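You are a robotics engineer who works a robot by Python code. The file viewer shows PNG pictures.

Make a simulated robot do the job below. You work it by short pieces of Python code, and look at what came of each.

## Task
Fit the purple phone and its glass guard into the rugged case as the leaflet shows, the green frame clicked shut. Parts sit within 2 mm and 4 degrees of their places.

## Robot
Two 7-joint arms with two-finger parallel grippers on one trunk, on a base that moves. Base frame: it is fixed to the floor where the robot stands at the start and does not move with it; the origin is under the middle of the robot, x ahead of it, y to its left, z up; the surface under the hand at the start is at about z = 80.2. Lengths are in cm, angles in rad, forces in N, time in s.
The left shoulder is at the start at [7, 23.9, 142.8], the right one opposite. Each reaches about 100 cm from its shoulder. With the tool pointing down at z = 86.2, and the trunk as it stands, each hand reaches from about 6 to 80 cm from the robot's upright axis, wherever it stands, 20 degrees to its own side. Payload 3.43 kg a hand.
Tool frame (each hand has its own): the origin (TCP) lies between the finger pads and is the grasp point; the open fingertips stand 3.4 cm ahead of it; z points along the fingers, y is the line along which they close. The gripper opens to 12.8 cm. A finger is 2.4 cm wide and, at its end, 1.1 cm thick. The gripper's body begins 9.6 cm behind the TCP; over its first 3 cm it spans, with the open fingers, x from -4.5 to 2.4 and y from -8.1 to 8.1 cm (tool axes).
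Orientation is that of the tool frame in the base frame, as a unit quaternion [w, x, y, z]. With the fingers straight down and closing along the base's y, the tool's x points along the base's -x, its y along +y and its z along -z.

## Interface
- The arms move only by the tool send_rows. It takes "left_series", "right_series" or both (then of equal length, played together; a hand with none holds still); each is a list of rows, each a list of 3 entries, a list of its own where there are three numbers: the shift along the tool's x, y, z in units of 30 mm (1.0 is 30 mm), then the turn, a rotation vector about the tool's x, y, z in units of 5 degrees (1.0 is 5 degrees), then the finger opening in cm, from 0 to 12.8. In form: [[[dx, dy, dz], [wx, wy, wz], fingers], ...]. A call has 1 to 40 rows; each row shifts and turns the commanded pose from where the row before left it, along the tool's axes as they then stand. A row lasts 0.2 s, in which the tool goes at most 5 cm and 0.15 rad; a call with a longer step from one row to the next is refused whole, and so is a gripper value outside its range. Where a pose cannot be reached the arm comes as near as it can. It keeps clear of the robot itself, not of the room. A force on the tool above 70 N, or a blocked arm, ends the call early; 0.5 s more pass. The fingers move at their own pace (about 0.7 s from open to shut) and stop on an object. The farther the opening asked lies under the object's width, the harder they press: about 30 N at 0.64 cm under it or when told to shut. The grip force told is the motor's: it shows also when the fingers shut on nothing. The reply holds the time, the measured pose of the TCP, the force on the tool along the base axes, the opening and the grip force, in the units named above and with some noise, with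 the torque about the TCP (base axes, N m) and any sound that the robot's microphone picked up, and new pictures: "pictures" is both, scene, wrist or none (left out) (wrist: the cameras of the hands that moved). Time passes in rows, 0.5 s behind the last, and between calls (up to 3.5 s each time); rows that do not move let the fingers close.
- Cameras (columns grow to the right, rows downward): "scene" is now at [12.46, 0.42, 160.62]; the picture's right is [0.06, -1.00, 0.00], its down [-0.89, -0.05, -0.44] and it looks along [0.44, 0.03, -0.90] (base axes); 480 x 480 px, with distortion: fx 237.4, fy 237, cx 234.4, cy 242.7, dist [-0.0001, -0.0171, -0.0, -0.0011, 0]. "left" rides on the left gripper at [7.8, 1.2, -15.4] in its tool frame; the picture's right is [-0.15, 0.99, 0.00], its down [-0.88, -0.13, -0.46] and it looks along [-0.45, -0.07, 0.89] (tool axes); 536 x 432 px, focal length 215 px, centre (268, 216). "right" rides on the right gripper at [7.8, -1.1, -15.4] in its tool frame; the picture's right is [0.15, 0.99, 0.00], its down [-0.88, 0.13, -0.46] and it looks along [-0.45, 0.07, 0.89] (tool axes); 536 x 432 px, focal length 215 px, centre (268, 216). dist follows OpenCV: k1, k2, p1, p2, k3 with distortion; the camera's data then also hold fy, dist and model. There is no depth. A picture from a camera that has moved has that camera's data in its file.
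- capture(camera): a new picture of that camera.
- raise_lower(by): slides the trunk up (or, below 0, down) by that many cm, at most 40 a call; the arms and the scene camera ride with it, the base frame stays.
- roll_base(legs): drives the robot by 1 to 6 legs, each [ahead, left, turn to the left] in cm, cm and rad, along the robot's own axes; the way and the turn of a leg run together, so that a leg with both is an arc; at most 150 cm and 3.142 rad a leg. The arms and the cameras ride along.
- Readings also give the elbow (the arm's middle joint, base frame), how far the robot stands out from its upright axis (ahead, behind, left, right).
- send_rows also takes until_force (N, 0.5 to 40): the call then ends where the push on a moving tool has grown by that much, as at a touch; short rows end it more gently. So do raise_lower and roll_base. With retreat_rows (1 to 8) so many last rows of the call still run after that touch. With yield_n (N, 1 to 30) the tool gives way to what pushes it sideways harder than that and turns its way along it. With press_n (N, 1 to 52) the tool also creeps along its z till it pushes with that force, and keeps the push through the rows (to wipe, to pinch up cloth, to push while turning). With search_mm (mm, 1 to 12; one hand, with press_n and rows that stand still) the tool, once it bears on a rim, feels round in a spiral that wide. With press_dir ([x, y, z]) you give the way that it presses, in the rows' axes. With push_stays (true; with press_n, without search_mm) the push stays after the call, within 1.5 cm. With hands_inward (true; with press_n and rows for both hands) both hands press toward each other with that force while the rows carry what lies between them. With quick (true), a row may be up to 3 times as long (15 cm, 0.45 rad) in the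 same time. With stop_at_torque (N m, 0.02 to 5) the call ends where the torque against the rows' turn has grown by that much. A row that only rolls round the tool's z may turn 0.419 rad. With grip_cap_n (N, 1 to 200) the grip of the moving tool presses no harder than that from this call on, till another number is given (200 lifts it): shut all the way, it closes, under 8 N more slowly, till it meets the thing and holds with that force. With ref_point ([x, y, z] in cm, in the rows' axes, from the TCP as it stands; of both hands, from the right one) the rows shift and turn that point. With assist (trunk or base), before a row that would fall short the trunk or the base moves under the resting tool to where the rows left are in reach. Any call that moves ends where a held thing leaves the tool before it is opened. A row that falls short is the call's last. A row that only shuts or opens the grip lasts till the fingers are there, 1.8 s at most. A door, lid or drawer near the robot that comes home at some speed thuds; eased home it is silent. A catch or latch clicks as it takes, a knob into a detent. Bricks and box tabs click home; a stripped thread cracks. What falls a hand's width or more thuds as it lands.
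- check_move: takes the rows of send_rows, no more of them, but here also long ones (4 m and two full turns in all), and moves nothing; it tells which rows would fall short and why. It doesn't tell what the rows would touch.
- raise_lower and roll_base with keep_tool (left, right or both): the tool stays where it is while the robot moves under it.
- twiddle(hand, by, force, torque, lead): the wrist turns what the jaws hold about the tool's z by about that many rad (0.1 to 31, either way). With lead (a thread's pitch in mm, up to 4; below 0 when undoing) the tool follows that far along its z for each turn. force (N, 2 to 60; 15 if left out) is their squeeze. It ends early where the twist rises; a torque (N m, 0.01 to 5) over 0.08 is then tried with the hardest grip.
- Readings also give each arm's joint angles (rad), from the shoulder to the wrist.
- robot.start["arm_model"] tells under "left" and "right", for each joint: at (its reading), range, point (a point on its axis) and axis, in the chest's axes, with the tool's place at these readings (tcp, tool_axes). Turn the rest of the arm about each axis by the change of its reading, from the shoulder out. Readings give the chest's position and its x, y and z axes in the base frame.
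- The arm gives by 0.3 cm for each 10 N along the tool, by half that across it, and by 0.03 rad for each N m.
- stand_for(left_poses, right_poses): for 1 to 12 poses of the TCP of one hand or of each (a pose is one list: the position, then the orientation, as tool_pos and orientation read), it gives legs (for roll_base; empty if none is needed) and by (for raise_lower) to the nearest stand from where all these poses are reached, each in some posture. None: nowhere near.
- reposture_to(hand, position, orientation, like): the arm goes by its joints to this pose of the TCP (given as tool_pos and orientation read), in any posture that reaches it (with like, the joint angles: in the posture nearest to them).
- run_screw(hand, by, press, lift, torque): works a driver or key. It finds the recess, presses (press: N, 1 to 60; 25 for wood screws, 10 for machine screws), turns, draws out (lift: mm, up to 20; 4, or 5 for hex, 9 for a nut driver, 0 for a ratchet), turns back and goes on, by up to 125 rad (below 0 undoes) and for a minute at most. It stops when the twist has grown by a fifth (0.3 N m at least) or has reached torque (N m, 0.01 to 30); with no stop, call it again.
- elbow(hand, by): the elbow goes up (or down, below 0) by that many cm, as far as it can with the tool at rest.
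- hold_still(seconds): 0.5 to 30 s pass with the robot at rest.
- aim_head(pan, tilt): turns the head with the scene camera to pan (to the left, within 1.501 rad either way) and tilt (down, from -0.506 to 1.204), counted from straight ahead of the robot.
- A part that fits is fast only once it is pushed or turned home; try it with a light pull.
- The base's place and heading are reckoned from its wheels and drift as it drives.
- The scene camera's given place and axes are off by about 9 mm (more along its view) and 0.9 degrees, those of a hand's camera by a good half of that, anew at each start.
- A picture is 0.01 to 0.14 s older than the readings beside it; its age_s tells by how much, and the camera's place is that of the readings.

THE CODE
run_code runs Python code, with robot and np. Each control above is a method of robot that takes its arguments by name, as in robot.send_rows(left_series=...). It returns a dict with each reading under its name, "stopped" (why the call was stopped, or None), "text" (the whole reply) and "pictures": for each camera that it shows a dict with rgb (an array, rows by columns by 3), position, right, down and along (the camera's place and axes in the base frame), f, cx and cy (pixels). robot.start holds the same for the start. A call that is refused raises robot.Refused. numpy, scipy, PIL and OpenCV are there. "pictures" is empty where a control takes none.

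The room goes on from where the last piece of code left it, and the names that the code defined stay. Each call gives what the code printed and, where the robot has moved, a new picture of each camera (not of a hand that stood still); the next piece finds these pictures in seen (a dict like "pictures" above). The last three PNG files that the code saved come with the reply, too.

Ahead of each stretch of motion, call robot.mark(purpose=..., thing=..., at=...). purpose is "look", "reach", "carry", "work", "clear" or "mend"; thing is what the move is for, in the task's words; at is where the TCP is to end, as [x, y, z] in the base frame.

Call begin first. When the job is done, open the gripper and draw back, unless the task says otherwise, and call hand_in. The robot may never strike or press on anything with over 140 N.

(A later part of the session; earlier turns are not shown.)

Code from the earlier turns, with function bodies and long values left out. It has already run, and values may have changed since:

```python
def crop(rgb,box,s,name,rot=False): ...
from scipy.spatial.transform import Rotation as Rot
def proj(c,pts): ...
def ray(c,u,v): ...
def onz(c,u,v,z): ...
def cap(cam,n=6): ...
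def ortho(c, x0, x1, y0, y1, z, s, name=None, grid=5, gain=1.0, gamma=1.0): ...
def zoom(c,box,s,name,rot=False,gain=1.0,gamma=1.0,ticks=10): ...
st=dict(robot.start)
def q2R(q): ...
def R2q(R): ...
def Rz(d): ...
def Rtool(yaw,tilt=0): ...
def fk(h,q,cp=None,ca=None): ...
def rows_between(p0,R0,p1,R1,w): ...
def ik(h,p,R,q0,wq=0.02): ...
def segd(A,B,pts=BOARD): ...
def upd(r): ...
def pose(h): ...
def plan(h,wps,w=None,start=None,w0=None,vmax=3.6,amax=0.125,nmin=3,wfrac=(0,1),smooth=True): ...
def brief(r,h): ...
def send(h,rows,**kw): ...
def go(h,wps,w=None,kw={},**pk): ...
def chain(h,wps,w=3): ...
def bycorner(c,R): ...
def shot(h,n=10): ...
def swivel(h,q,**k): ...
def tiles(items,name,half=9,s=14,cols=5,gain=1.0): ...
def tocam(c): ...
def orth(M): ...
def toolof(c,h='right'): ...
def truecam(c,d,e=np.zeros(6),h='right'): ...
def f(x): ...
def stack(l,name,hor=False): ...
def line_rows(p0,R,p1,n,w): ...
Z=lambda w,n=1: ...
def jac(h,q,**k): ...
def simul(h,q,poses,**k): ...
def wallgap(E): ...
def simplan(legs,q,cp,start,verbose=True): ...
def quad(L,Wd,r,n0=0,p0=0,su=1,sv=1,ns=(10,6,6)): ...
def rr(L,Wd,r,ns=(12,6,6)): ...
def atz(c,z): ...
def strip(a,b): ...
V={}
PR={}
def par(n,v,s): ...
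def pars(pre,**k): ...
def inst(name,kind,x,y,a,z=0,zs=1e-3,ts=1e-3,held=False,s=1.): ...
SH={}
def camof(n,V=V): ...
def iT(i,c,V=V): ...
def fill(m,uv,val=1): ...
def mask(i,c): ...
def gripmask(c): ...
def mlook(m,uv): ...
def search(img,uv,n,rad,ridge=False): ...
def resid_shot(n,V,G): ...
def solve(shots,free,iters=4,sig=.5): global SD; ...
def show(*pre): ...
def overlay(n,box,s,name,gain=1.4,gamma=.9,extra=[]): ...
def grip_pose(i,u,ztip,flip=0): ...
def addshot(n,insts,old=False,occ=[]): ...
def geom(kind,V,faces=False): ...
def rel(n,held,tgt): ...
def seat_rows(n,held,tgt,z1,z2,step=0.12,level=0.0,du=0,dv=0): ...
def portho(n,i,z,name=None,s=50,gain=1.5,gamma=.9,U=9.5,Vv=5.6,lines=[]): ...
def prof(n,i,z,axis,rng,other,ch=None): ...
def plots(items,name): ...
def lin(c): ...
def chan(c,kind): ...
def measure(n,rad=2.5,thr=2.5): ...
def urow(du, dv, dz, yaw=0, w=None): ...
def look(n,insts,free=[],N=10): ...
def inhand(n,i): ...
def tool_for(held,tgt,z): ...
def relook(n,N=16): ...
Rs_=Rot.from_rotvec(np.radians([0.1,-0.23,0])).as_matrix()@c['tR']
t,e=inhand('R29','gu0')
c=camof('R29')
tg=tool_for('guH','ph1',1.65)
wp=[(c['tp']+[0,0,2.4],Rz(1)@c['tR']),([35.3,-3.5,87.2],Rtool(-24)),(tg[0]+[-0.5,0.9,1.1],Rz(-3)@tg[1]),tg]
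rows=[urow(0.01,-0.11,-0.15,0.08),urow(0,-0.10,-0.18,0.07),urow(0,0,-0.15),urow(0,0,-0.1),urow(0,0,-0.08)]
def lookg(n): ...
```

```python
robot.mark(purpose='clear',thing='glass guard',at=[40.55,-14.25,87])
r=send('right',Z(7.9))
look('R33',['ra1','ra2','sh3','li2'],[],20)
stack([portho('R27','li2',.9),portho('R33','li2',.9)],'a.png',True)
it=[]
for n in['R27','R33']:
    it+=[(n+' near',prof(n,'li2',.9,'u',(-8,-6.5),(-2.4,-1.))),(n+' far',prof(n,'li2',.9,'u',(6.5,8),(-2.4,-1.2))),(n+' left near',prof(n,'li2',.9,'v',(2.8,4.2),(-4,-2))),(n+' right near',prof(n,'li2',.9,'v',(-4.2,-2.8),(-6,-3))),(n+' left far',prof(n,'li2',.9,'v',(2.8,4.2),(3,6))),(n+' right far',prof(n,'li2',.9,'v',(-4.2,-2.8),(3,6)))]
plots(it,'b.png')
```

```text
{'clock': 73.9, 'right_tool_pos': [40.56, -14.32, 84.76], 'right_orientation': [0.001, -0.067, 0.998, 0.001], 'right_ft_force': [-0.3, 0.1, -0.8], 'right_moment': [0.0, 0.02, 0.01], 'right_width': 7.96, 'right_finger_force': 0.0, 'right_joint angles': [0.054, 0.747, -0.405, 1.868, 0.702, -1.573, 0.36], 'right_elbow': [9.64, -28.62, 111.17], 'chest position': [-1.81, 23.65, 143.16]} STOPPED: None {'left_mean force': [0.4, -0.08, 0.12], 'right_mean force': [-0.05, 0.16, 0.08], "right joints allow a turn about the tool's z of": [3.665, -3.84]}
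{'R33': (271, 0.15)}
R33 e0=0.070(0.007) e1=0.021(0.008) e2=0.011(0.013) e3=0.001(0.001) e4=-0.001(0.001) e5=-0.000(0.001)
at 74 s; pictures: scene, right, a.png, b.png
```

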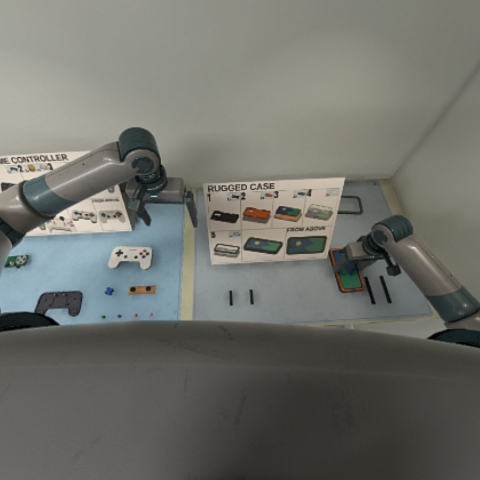

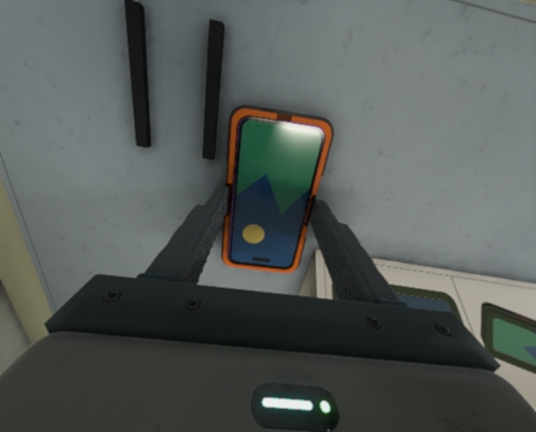

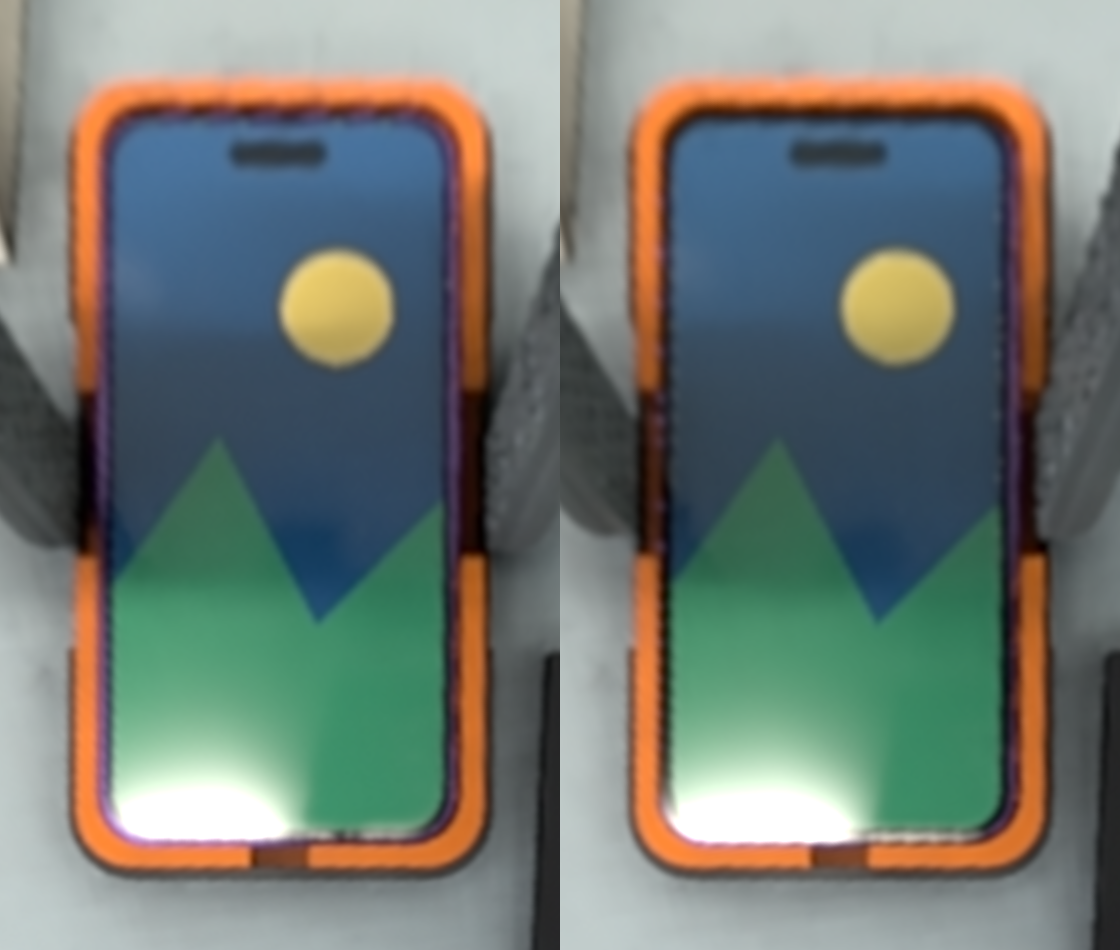

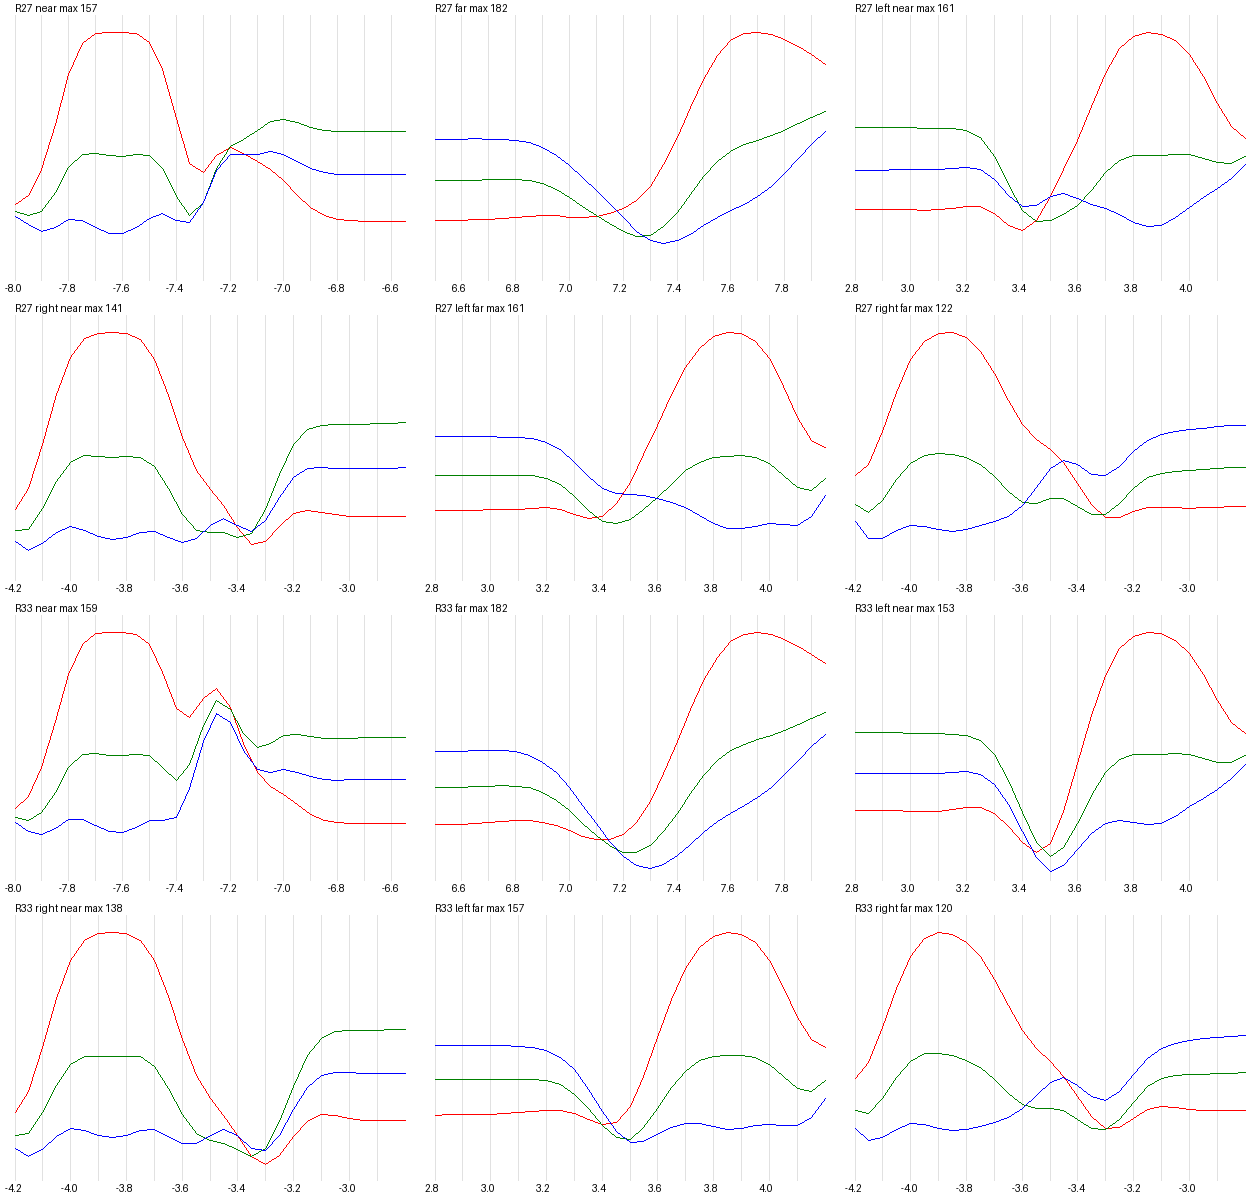

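```python
robot.mark(purpose='reach',thing='green frame',at=[69,-17.3,83.8])
show('fr0')
c=camof('R33'); tg=grip_pose('fr0',0,1.9)
wp=[(c['tp']+[0,0,2.0],c['tR']),(tg[0]+[-2,0.2,0.9],Rz(-5)@tg[1]),tg]
rows,ps=plan('right',wp,start=(c['tp'],c['tR']),vmax=2.4)
Q=simul('right',st['right_joint angles'],ps); gap=min(wallgap(fk('right',a)[2][3]) for a in Q); print('gap',gap,'board',min(segd(*fk('right',a)[2][4:6]) for a in Q),Q[-1])
print(chain('right',[tg,grip_pose('fr0',0,0.1)]))
if gap>4:
    go('right',wp,w=10.6,start=(c['tp'],c['tR']),vmax=2.4,wfrac=(0.2,0.8))
    inst('fr1','frame',V['fr0.x'],V['fr0.y'],V['fr0.a'],s=.2)
    look('R34',['fr1'],['fr1'],16); print(inhand('R34','fr1'))
    overlay('R34',(180,70,390,300),4.5,'a.png'); portho('R34','fr1',.6,'b.png',gain=1.5)
```

```text
fr0 x=68.942 y=-17.283 a=89.164
gap 10.53973137231787 board 10.824955250661878 [ 0.887  0.439 -0.814  0.639  0.884 -1.311 -1.504]
every row is in reach
{'clock': 77.8, 'right_tool_pos': [69.03, -17.05, 85.71], 'right_orientation': [-0.003, -0.703, 0.711, -0.002], 'right_ft_force': [-0.1, 0.1, -0.1], 'right_moment': [0.0, 0.02, -0.01], 'right_width': 10.65, 'right_finger_force': 0.1, 'right_joint angles': [0.867, 0.468, -0.813, 0.719, 0.881, -1.337, -1.47], 'right_elbow': [36.43, -17.45, 119.59], 'chest position': [-1.53, 23.72, 143.05]} STOPPED: None {"right joints allow a turn about the tool's z of": [4.712, -1.571]}
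rows 16 err [0.09 0.23 0.16] [-0.4   0.08  0.19]
{'R34': (139, 0.23)}
R34 e0=-0.018(0.082) e1=0.005(0.082) e2=0.068(0.019) e3=0.001(0.001) e4=-0.000(0.001) e5=0.000(0.001)
fr1 x=69.029(0.083) y=-17.306(0.083) a=89.034(0.121)
(array([-0.148,  0.017, -5.401]), array([-0.01 , -0.228, -0.378]))
at 78 s; pictures: scene, right, a.png, b.png
```

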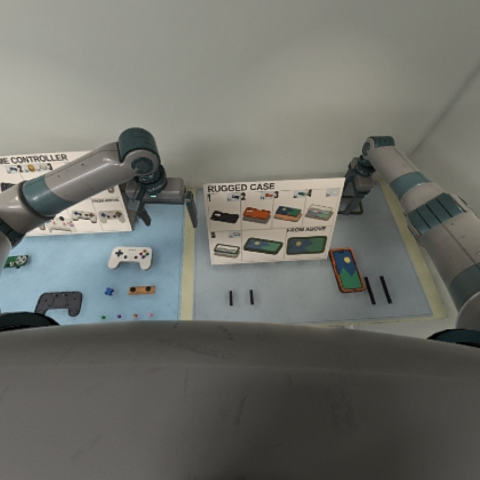

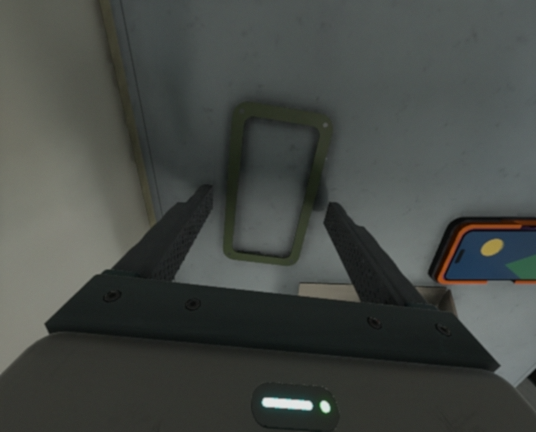

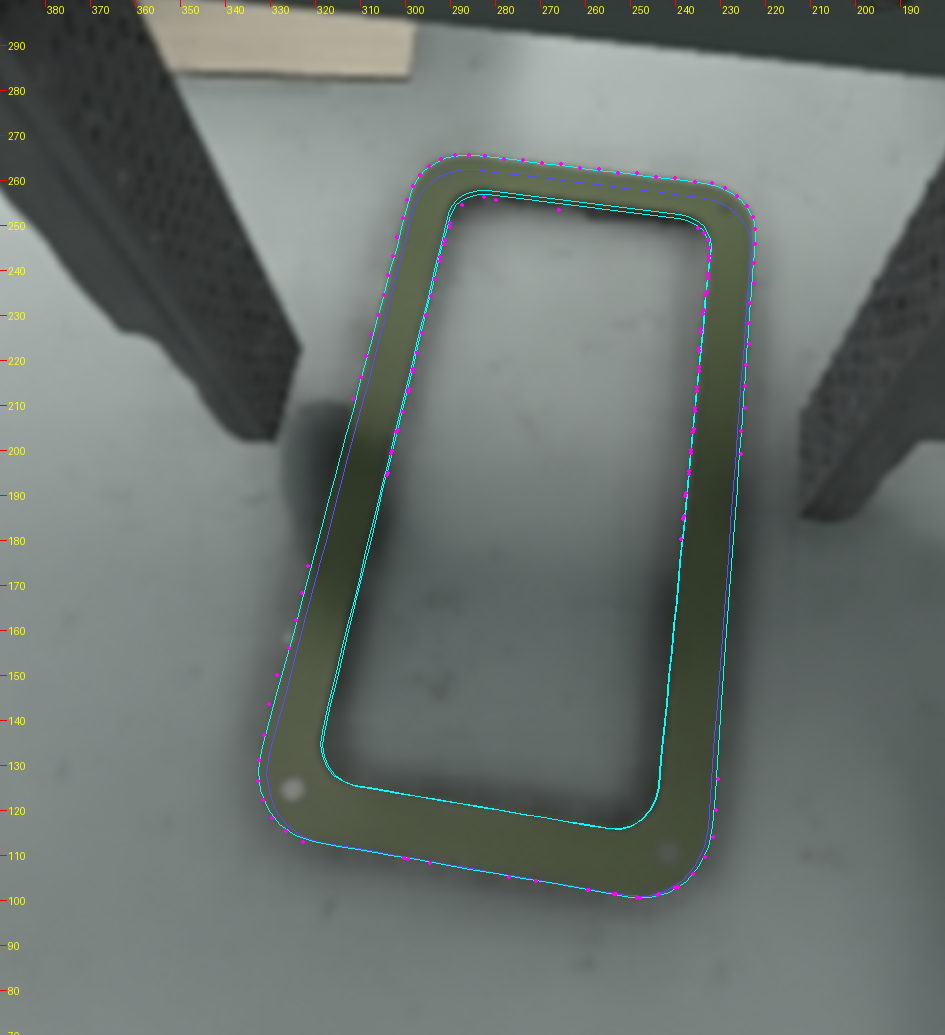

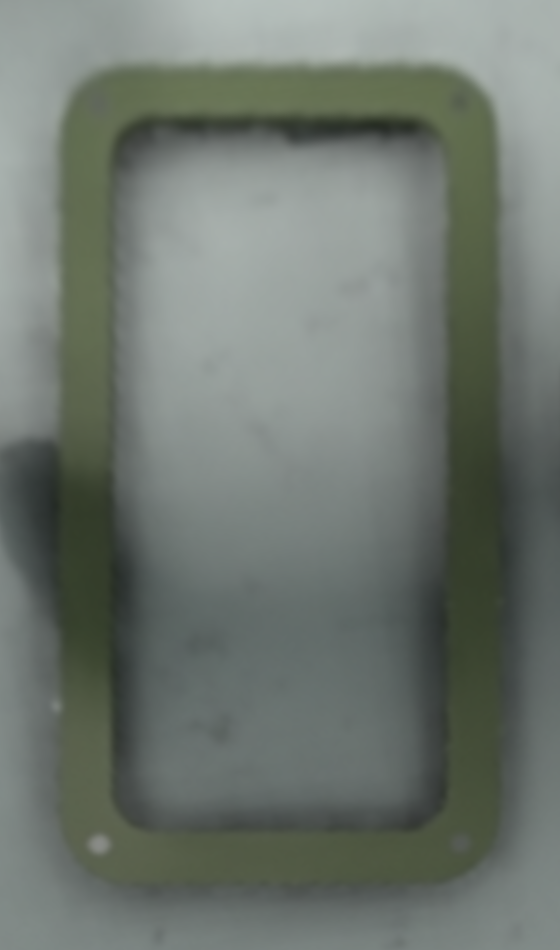

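```python
c=camof('R34'); tg=grip_pose('fr1',0,0.06)
Rs_=Rot.from_rotvec(np.radians([0.15,-0.04,0])).as_matrix()@c['tR']
go('right',[tg],w=9.8,start=(c['tp'],Rs_),vmax=0.6,kw=dict(until_force=3))
def look(n,insts,free=[],N=10,thr=2.5,occ=[]):
    globals()[n]=shot('right',N); addshot(n,insts,occ=occ)
    for rad in(3.5,2.2,1.6): measure(n,rad,thr); s_=solve([n],free)
    print(s_); show(n,*free)
look('R35',['fr1'],[],16,1.); t,e=inhand('R35','fr1'); print(t,e)
if abs(t[0])<.3 and abs(t[1])<.3 and -3.6<t[2]<-3.3:
    r=send('right',Z(0.0),grip_cap_n=30)
    inst('frH','frame',t[0],0,0,z=t[2],zs=.08,ts=.5,held=True,s=.2)
    look('R36',['frH'],['frH'],16,1.)
    zoom(R36,(190,80,380,300),5,'b.png',True,gain=1.6)
```

```text
{'clock': 80.4, 'right_tool_pos': [68.93, -17.54, 83.69], 'right_orientation': [-0.002, -0.7, 0.714, -0.001], 'right_ft_force': [1.1, 0.4, 0.5], 'right_moment': [-0.03, 0.0, -0.01], 'right_width': 9.75, 'right_finger_force': 0.1, 'right_joint angles': [0.871, 0.436, -0.812, 0.627, 0.878, -1.286, -1.506], 'right_elbow': [36.58, -16.18, 119.16], 'chest position': [-1.51, 23.74, 143.04]} STOPPED: None {"right joints allow a turn about the tool's z of": [4.712, -1.571]}
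rows 6 err [-0.1  -0.23 -0.02] [-0.24  0.08 -0.17]
{'R35': (146, 0.24)}
R35 e0=-0.021(0.008) e1=-0.142(0.008) e2=-0.104(0.017) e3=-0.000(0.001) e4=-0.000(0.001) e5=-0.002(0.001)
[ 0.105 -0.152 -3.36 ] [-0.213 -0.217  0.213]
{'clock': 81.6, 'right_tool_pos': [69.04, -17.39, 83.81], 'right_orientation': [-0.002, -0.7, 0.714, -0.001], 'right_ft_force': [0.1, -0.2, 0.2], 'right_moment': [0.01, -0.03, -0.02], 'right_width': 8.72, 'right_finger_force': 30.4, 'right_joint angles': [0.871, 0.436, -0.812, 0.628, 0.878, -1.288, -1.506], 'right_elbow': [36.58, -16.18, 119.16], 'chest position': [-1.5, 23.74, 143.04]} STOPPED: None {'left_mean force': [-0.05, 0.1, 0.31], 'right_mean force': [-0.01, 0.3, 0.09], "right joints allow a turn about the tool's z of": [4.712, -1.571]}
{'R36': (142, 0.24)}
R36 e0=0.000(0.090) e1=0.000(0.090) e2=0.000(0.090) e3=0.000(0.002) e4=0.000(0.002) e5=-0.000(0.002)
frH x=0.091(0.007) y=0.005(0.006) a=0.017(0.078) z=-3.363(0.023) rx=0.074(0.310) ry=-0.040(0.191)
at 82 s; pictures: scene, right, b.png
```

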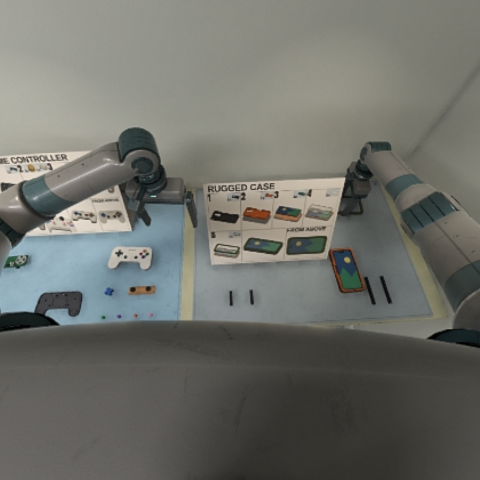

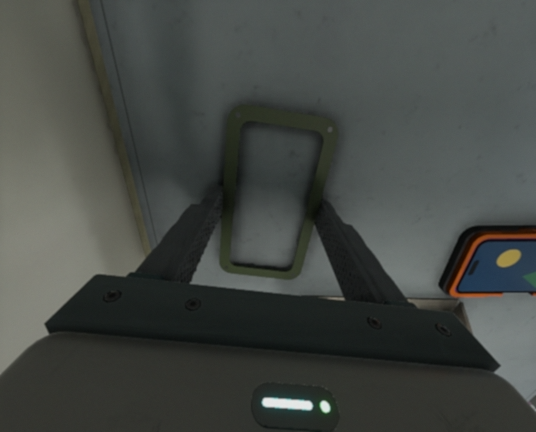

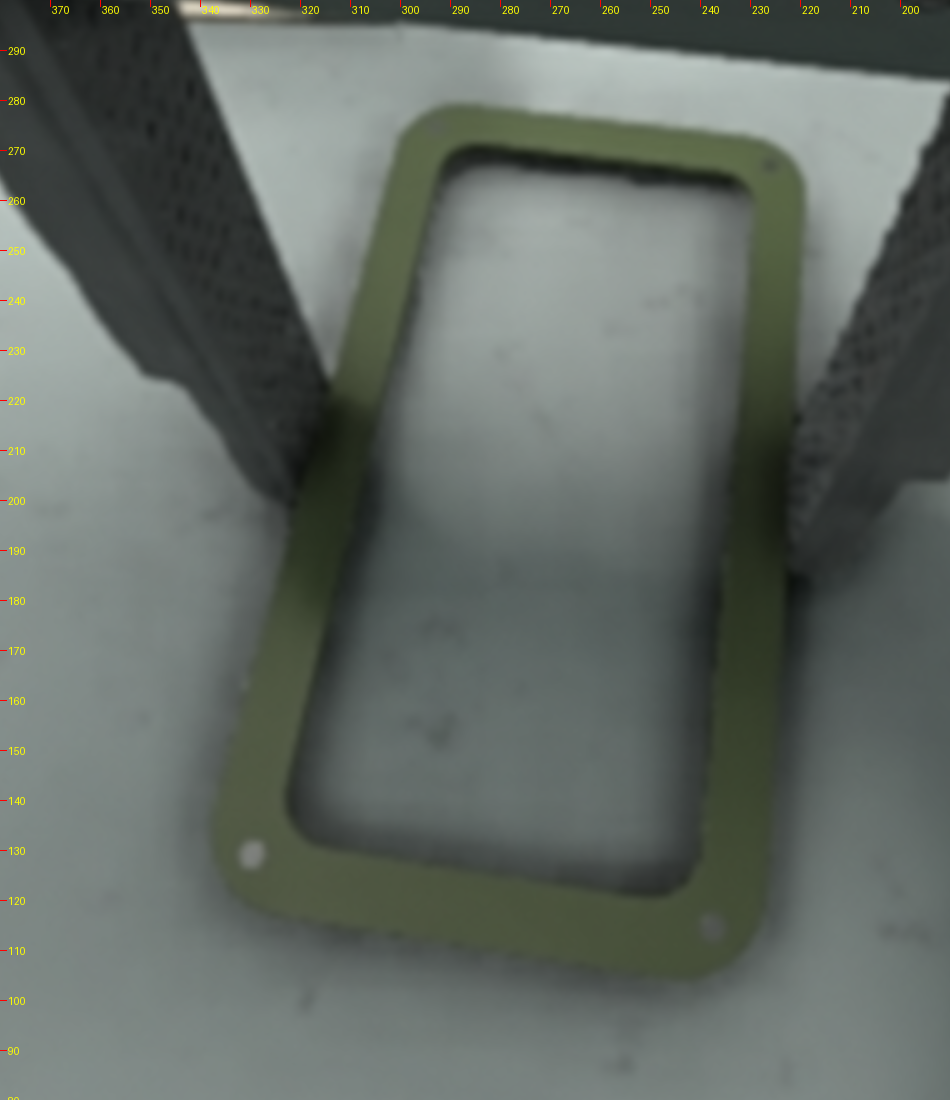

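```python
robot.mark(purpose='carry',thing='green frame',at=[40.5,-14.3,84.5])
c=camof('R36'); tg=tool_for('frH','li2',1.65)
wp=[(c['tp']+[-0.3,0,2.6],Rz(-1)@c['tR']),(tg[0]+[1.6,-0.4,1.3],Rz(4)@tg[1]),tg]
simplan([('l',wp)],st['right_joint angles'],np.array(st['chest position']),pose('right'))
go('right',wp,start=(c['tp'],c['tR']),vmax=2.2)
inst('frH2','frame',V['frH.x'],V['frH.y'],V['frH.a'],z=V['frH.z'],zs=.04,ts=.25,held=True,s=.05)
look('R37',['ra1','ra2','sh3','ph1','frH2'],['frH2'],16); rel('R37','frH2','li2'); rel('R37','frH','li2'); rel('R37','frH2','sh3')
overlay('R37',(130,20,400,300),4,'a.png'); zoom(R37,(190,70,380,300),5,'b.png',True,gain=1.5)
```

```text
l          n=14 wallgap 10.8 elbow z 111 board 11.1 j6 -1.59 [ 0.07  0.76 -0.42  1.87  0.72 -1.58  0.38] err 0.0
{'clock': 86.2, 'right_tool_pos': [40.51, -14.37, 85.54], 'right_orientation': [0.001, -0.067, 0.998, 0.001], 'right_ft_force': [0.1, -0.1, -0.1], 'right_moment': [-0.02, -0.02, -0.02], 'right_width': 8.72, 'right_finger_force': 30.2, 'right_joint angles': [0.058, 0.761, -0.408, 1.881, 0.714, -1.576, 0.37], 'right_elbow': [9.65, -28.95, 111.37], 'chest position': [-1.82, 23.72, 142.97]} STOPPED: None {"right joints allow a turn about the tool's z of": [3.665, -3.84]}
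rows 17 err [ 0.04 -0.05 -0.07] [ 0.12 -0.11  0.03]
{'R37': (253, 0.21)}
R37 e0=-0.191(0.016) e1=0.008(0.011) e2=0.055(0.018) e3=0.000(0.001) e4=0.000(0.001) e5=0.001(0.001)
frH2 x=0.097(0.005) y=0.003(0.010) a=0.304(0.109) z=-3.347(0.023) rx=0.019(0.215) ry=-0.189(0.168)
rel pos [ 0.062 -0.043  1.522] rot [ 0.174 -0.437  0.221] tcp [ 40.514 -14.361  85.463]
rel pos [ 0.056 -0.041  1.506] rot [ 0.229 -0.288 -0.065] tcp [ 40.514 -14.361  85.463]
rel pos [-0.026 -0.068  1.865] rot [ 0.174 -0.437  0.197] tcp [ 40.514 -14.361  85.463]
at 86 s; pictures: scene, right, a.png, b.png
```

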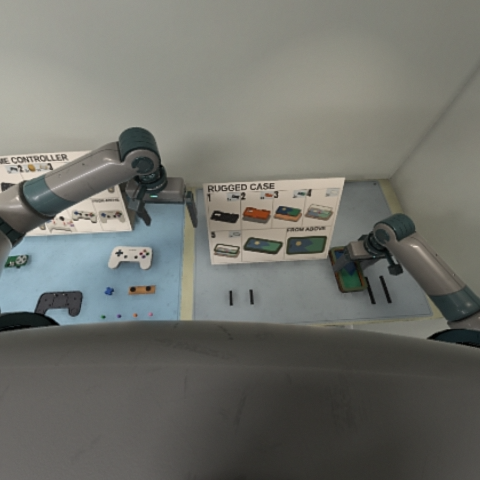

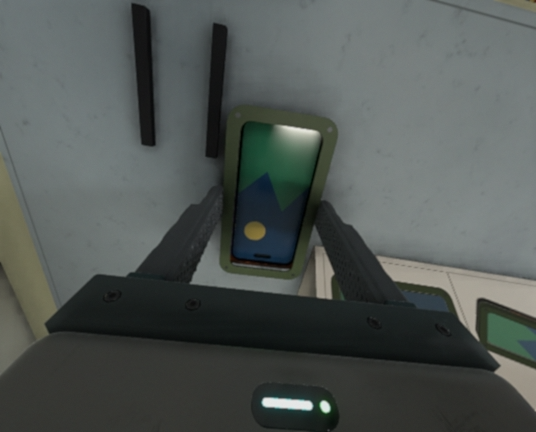

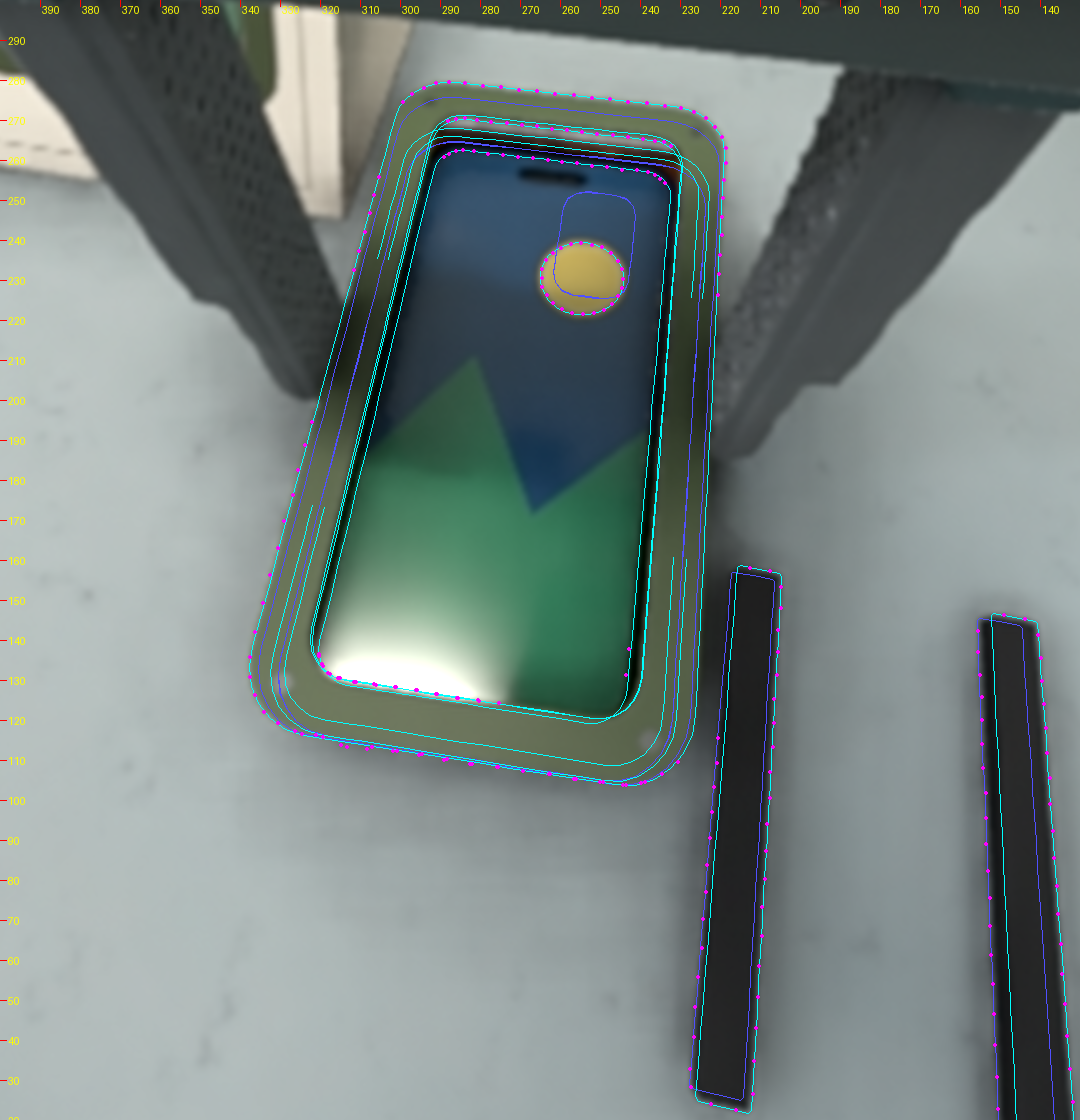

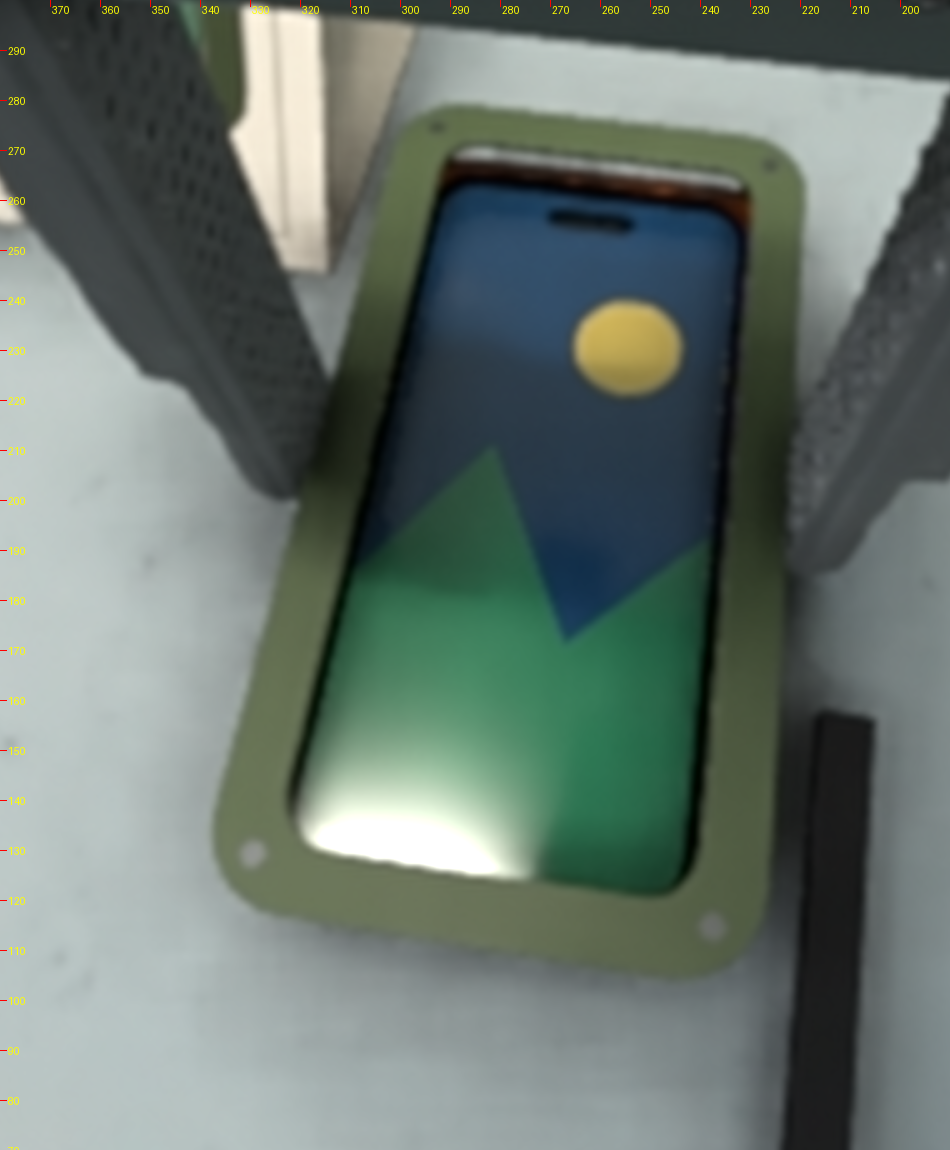

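```python
rows=[urow(-0.03,0.04,-0.15,-0.05)]+[urow(0,0,-0.12) for i in range(9)]
r=send('right',rows,until_force=4)
def lookf(n):
    look(n,['ra1','ra2','ph1','frH2'],['frH2'],16); rel(n,'frH2','li2'); rel(n,'frH2','sh3')
PR['frH2.ry']=(V['frH2.ry'],.8)
lookf('R38'); zoom(R38,(190,70,380,300),5,'b.png',True,gain=1.5)
```

```text
{'clock': 88.7, 'right_tool_pos': [40.62, -14.33, 84.74], 'right_orientation': [0.0, -0.066, 0.998, 0.001], 'right_ft_force': [-1.9, 0.7, 2.0], 'right_moment': [-0.02, 0.05, -0.02], 'right_width': 8.72, 'right_finger_force': 30.1, 'right_joint angles': [0.059, 0.752, -0.415, 1.859, 0.705, -1.562, 0.361], 'right_elbow': [9.47, -28.72, 111.13], 'chest position': [-1.86, 23.75, 142.96]} STOPPED: stopped in row 10 (right hand): the force on the tool changed by as much as was asked; the commanded pose now lies on the row's line, as far along as the tool got {"right joints allow a turn about the tool's z of": [3.665, -3.84], 'stopped in row 10 (right hand)': "the force on the tool changed by as much as was asked; the commanded pose now lies on the row's line, as far along as the tool got"}
{'R38': (275, 0.23)}
R38 e0=0.049(0.016) e1=-0.115(0.011) e2=0.060(0.022) e3=-0.000(0.001) e4=-0.000(0.001) e5=-0.001(0.001)
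frH2 x=0.093(0.006) y=0.068(0.007) a=-0.478(0.082) z=-3.538(0.022) rx=-0.265(0.214) ry=-1.496(0.190)
rel pos [0.075 0.03  0.478] rot [-0.158 -1.573 -0.48 ] tcp [ 40.539 -14.348  84.611]
rel pos [-0.013  0.005  0.822] rot [-0.158 -1.573 -0.505] tcp [ 40.539 -14.348  84.611]
at 89 s; pictures: scene, right, b.png
```

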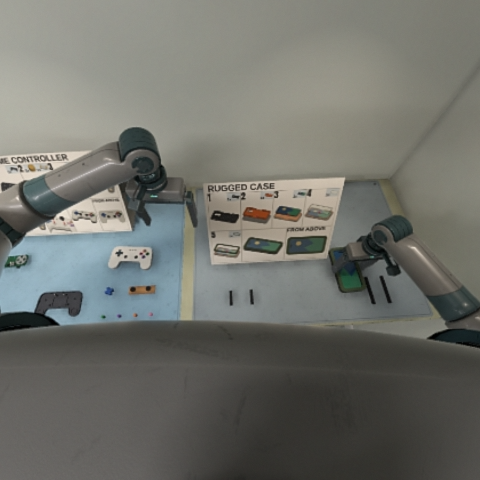

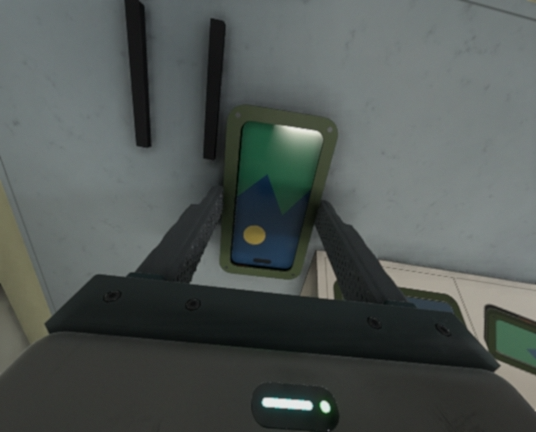

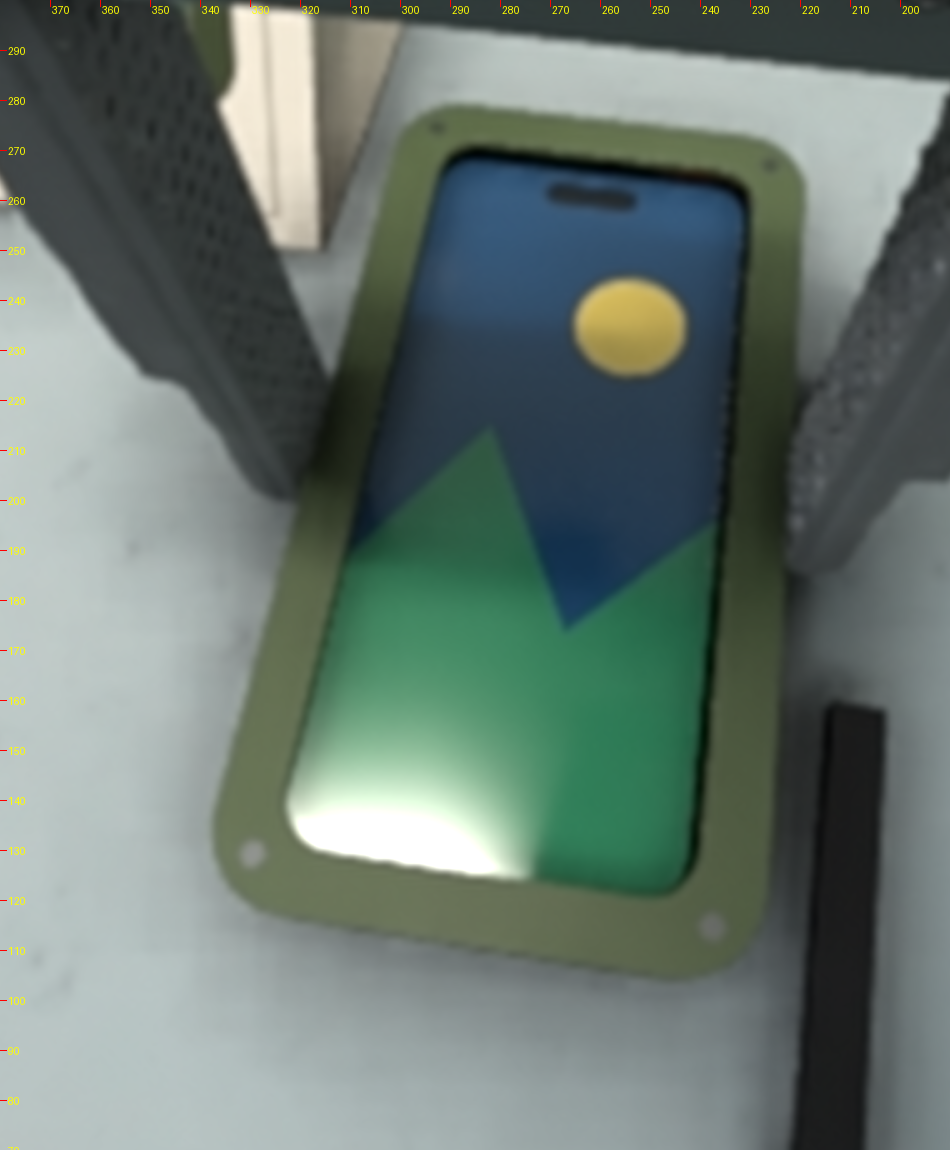

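```python
rel('R38','frH','sh3')
robot.mark(purpose='work',thing='green frame',at=[40.55,-14.3,84.45])
r=send('right',Z(0.0,8),press_n=25)
print(r['text'])
def lookf(n):
    look(n,['ra1','ra2','ph1'],[],16,occ=['frH']); rel(n,'frH','sh3')
lookf('R39'); zoom(R39,(190,70,380,300),5,'b.png',True,gain=1.5)
```

```text
rel pos [-0.015 -0.059  0.997] rot [ 0.18  -0.119 -0.007] tcp [ 40.539 -14.348  84.611]
{'clock': 90.5, 'right_tool_pos': [40.44, -14.32, 84.51], 'right_orientation': [-0.001, -0.068, 0.998, 0.0], 'right_ft_force': [-8.7, 1.1, 25.7], 'right_moment': [-0.04, 0.31, 0.01], 'right_width': 8.72, 'right_finger_force': 30.4, 'right_joint angles': [0.065, 0.749, -0.419, 1.845, 0.705, -1.56, 0.354], 'right_elbow': [9.97, -28.71, 111.22], 'chest position': [-2.07, 24.03, 142.98]} STOPPED: None {'left_mean force': [-0.09, 0.12, 0.06], 'right_mean force': [-6.44, 1.19, 19.8], "right joints allow a turn about the tool's z of": [3.665, -3.84], 'heard': 'snap'}
clock: 90.5
left_tool_pos: [45.73, 44.43, 103.46]
left_orientation: [0.0, 0.001, 1.0, -0.001]
left_ft_force: [0.6, -0.2, 0.6]
left_mean force: [-0.09, 0.12, 0.06]
left_moment: [-0.02, 0.0, 0.02]
left_width: 12.81
left_finger_force: 0.0
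left_joint angles: [0.82, 0.728, -1.068, 2.115, 1.08, -1.799, 1.19]
left_elbow: [30.76, 73.87, 121.12]
right_tool_pos: [40.44, -14.32, 84.51]
right_orientation: [-0.001, -0.068, 0.998, 0.0]
right_ft_force: [-8.7, 1.1, 25.7]
right_mean force: [-6.44, 1.19, 19.8]
right_moment: [-0.04, 0.31, 0.01]
right_width: 8.72
right_finger_force: 30.4
right_joint angles: [0.065, 0.749, -0.419, 1.845, 0.705, -1.56, 0.354]
right_elbow: [9.97, -28.71, 111.22]
right joints allow a turn about the tool's z of: [3.665, -3.84]
trunk travel left (down, up): [-91.0, 3.0]
robot x, y, heading: [-2.15, 23.72, -0.002]
stands out: [53.0, 29.9, 58.6, 60.7]
chest position: [-2.07, 24.03, 142.98]
chest axes: [[1.0, -0.0015, -0.0003], [0.0015, 1.0, -0.0012], [0.0003, 0.0012, 1.0]]
head pan, tilt: [0.058, 1.107]
heard: snap
{'R39': (107, 0.16)}
R39 e0=-0.049(0.016) e1=0.070(0.010) e2=0.020(0.022) e3=0.000(0.001) e4=-0.000(0.001) e5=0.000(0.001)
rel pos [-0.032 -0.002  0.846] rot [0.024 0.018 0.038] tcp [ 40.521 -14.284  84.46 ]
at 90 s; pictures: scene, b.png
```

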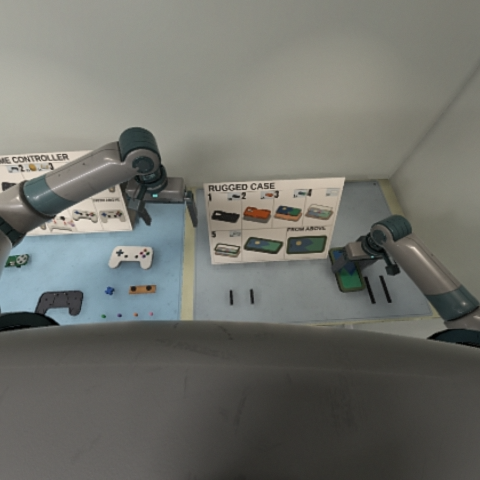

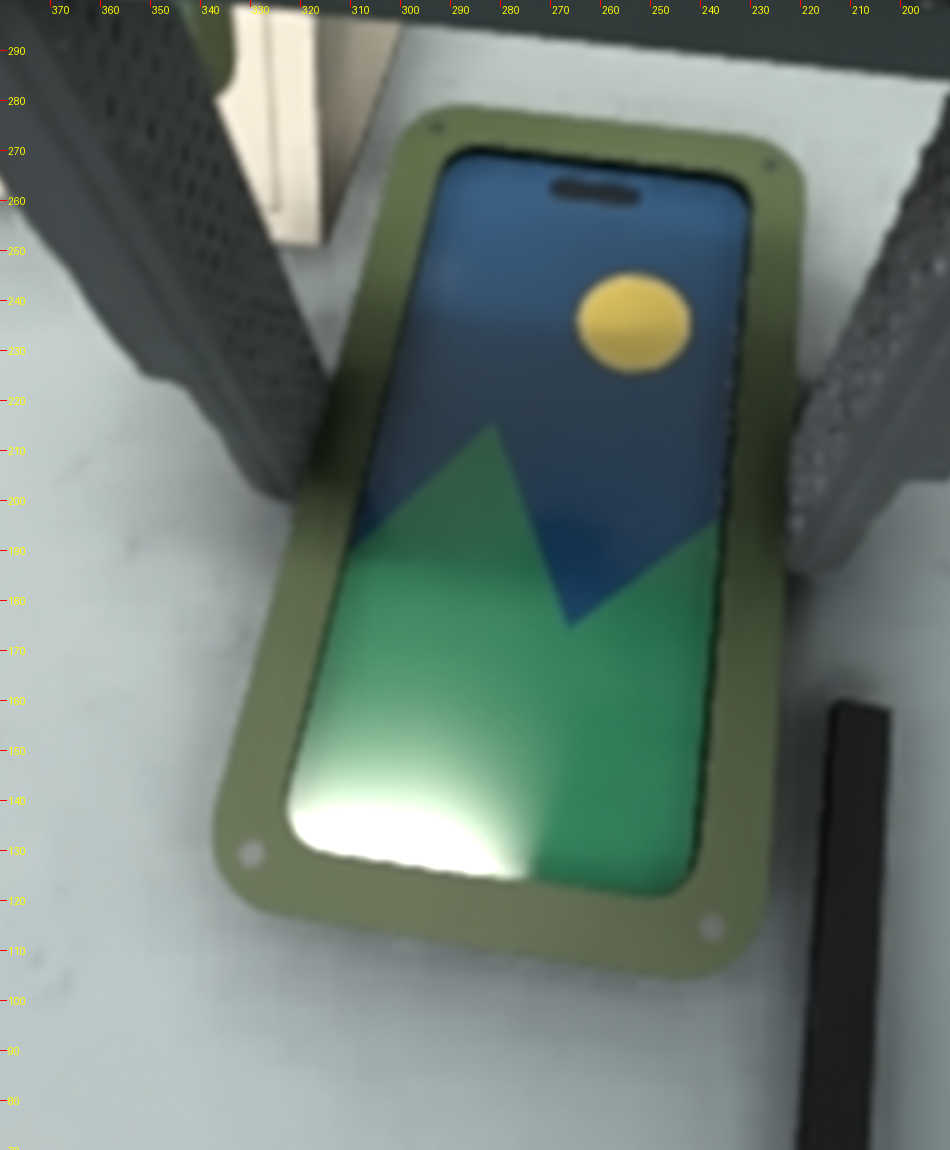

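```python
robot.mark(purpose='work',thing='green frame',at=[40.55,-14.3,85.3])
r=send('right',[urow(0,0,0.2) for i in range(4)]+Z(0.0,4))
look('R40',['ra1','ra2'],[],16,occ=['frH']); rel('R40','frH','sh3')
stack([zoom(c,(210,90,350,290),4.5,None,True,gain=1.5)[0] for c in (R39,R40)],'a.png',True)
S40=cap('scene',16); zoom(S40,(310,230,400,310),10,'b.png',gain=1.6)
```

```text
{'clock': 92.1, 'right_tool_pos': [40.45, -14.33, 84.52], 'right_orientation': [-0.001, -0.068, 0.998, 0.001], 'right_ft_force': [-3.1, 3.4, 4.4], 'right_moment': [-0.05, 0.13, 0.03], 'right_width': 8.72, 'right_finger_force': 29.8, 'right_joint angles': [0.061, 0.752, -0.419, 1.854, 0.705, -1.56, 0.36], 'right_elbow': [9.73, -28.61, 111.23], 'chest position': [-1.86, 23.81, 143.11]} STOPPED: None {'left_mean force': [-0.22, -0.04, 0.03], 'right_mean force': [-4.07, 2.59, 4.88], "right joints allow a turn about the tool's z of": [3.665, -3.84]}
{'R40': (82, 0.16)}
R40 e0=-0.045(0.018) e1=0.064(0.014) e2=0.003(0.033) e3=0.000(0.001) e4=0.000(0.001) e5=-0.000(0.001)
rel pos [-0.02  -0.016  0.841] rot [ 0.098  0.015 -0.006] tcp [ 40.536 -14.3    84.456]
at 92 s; pictures: scene, a.png, b.png
```

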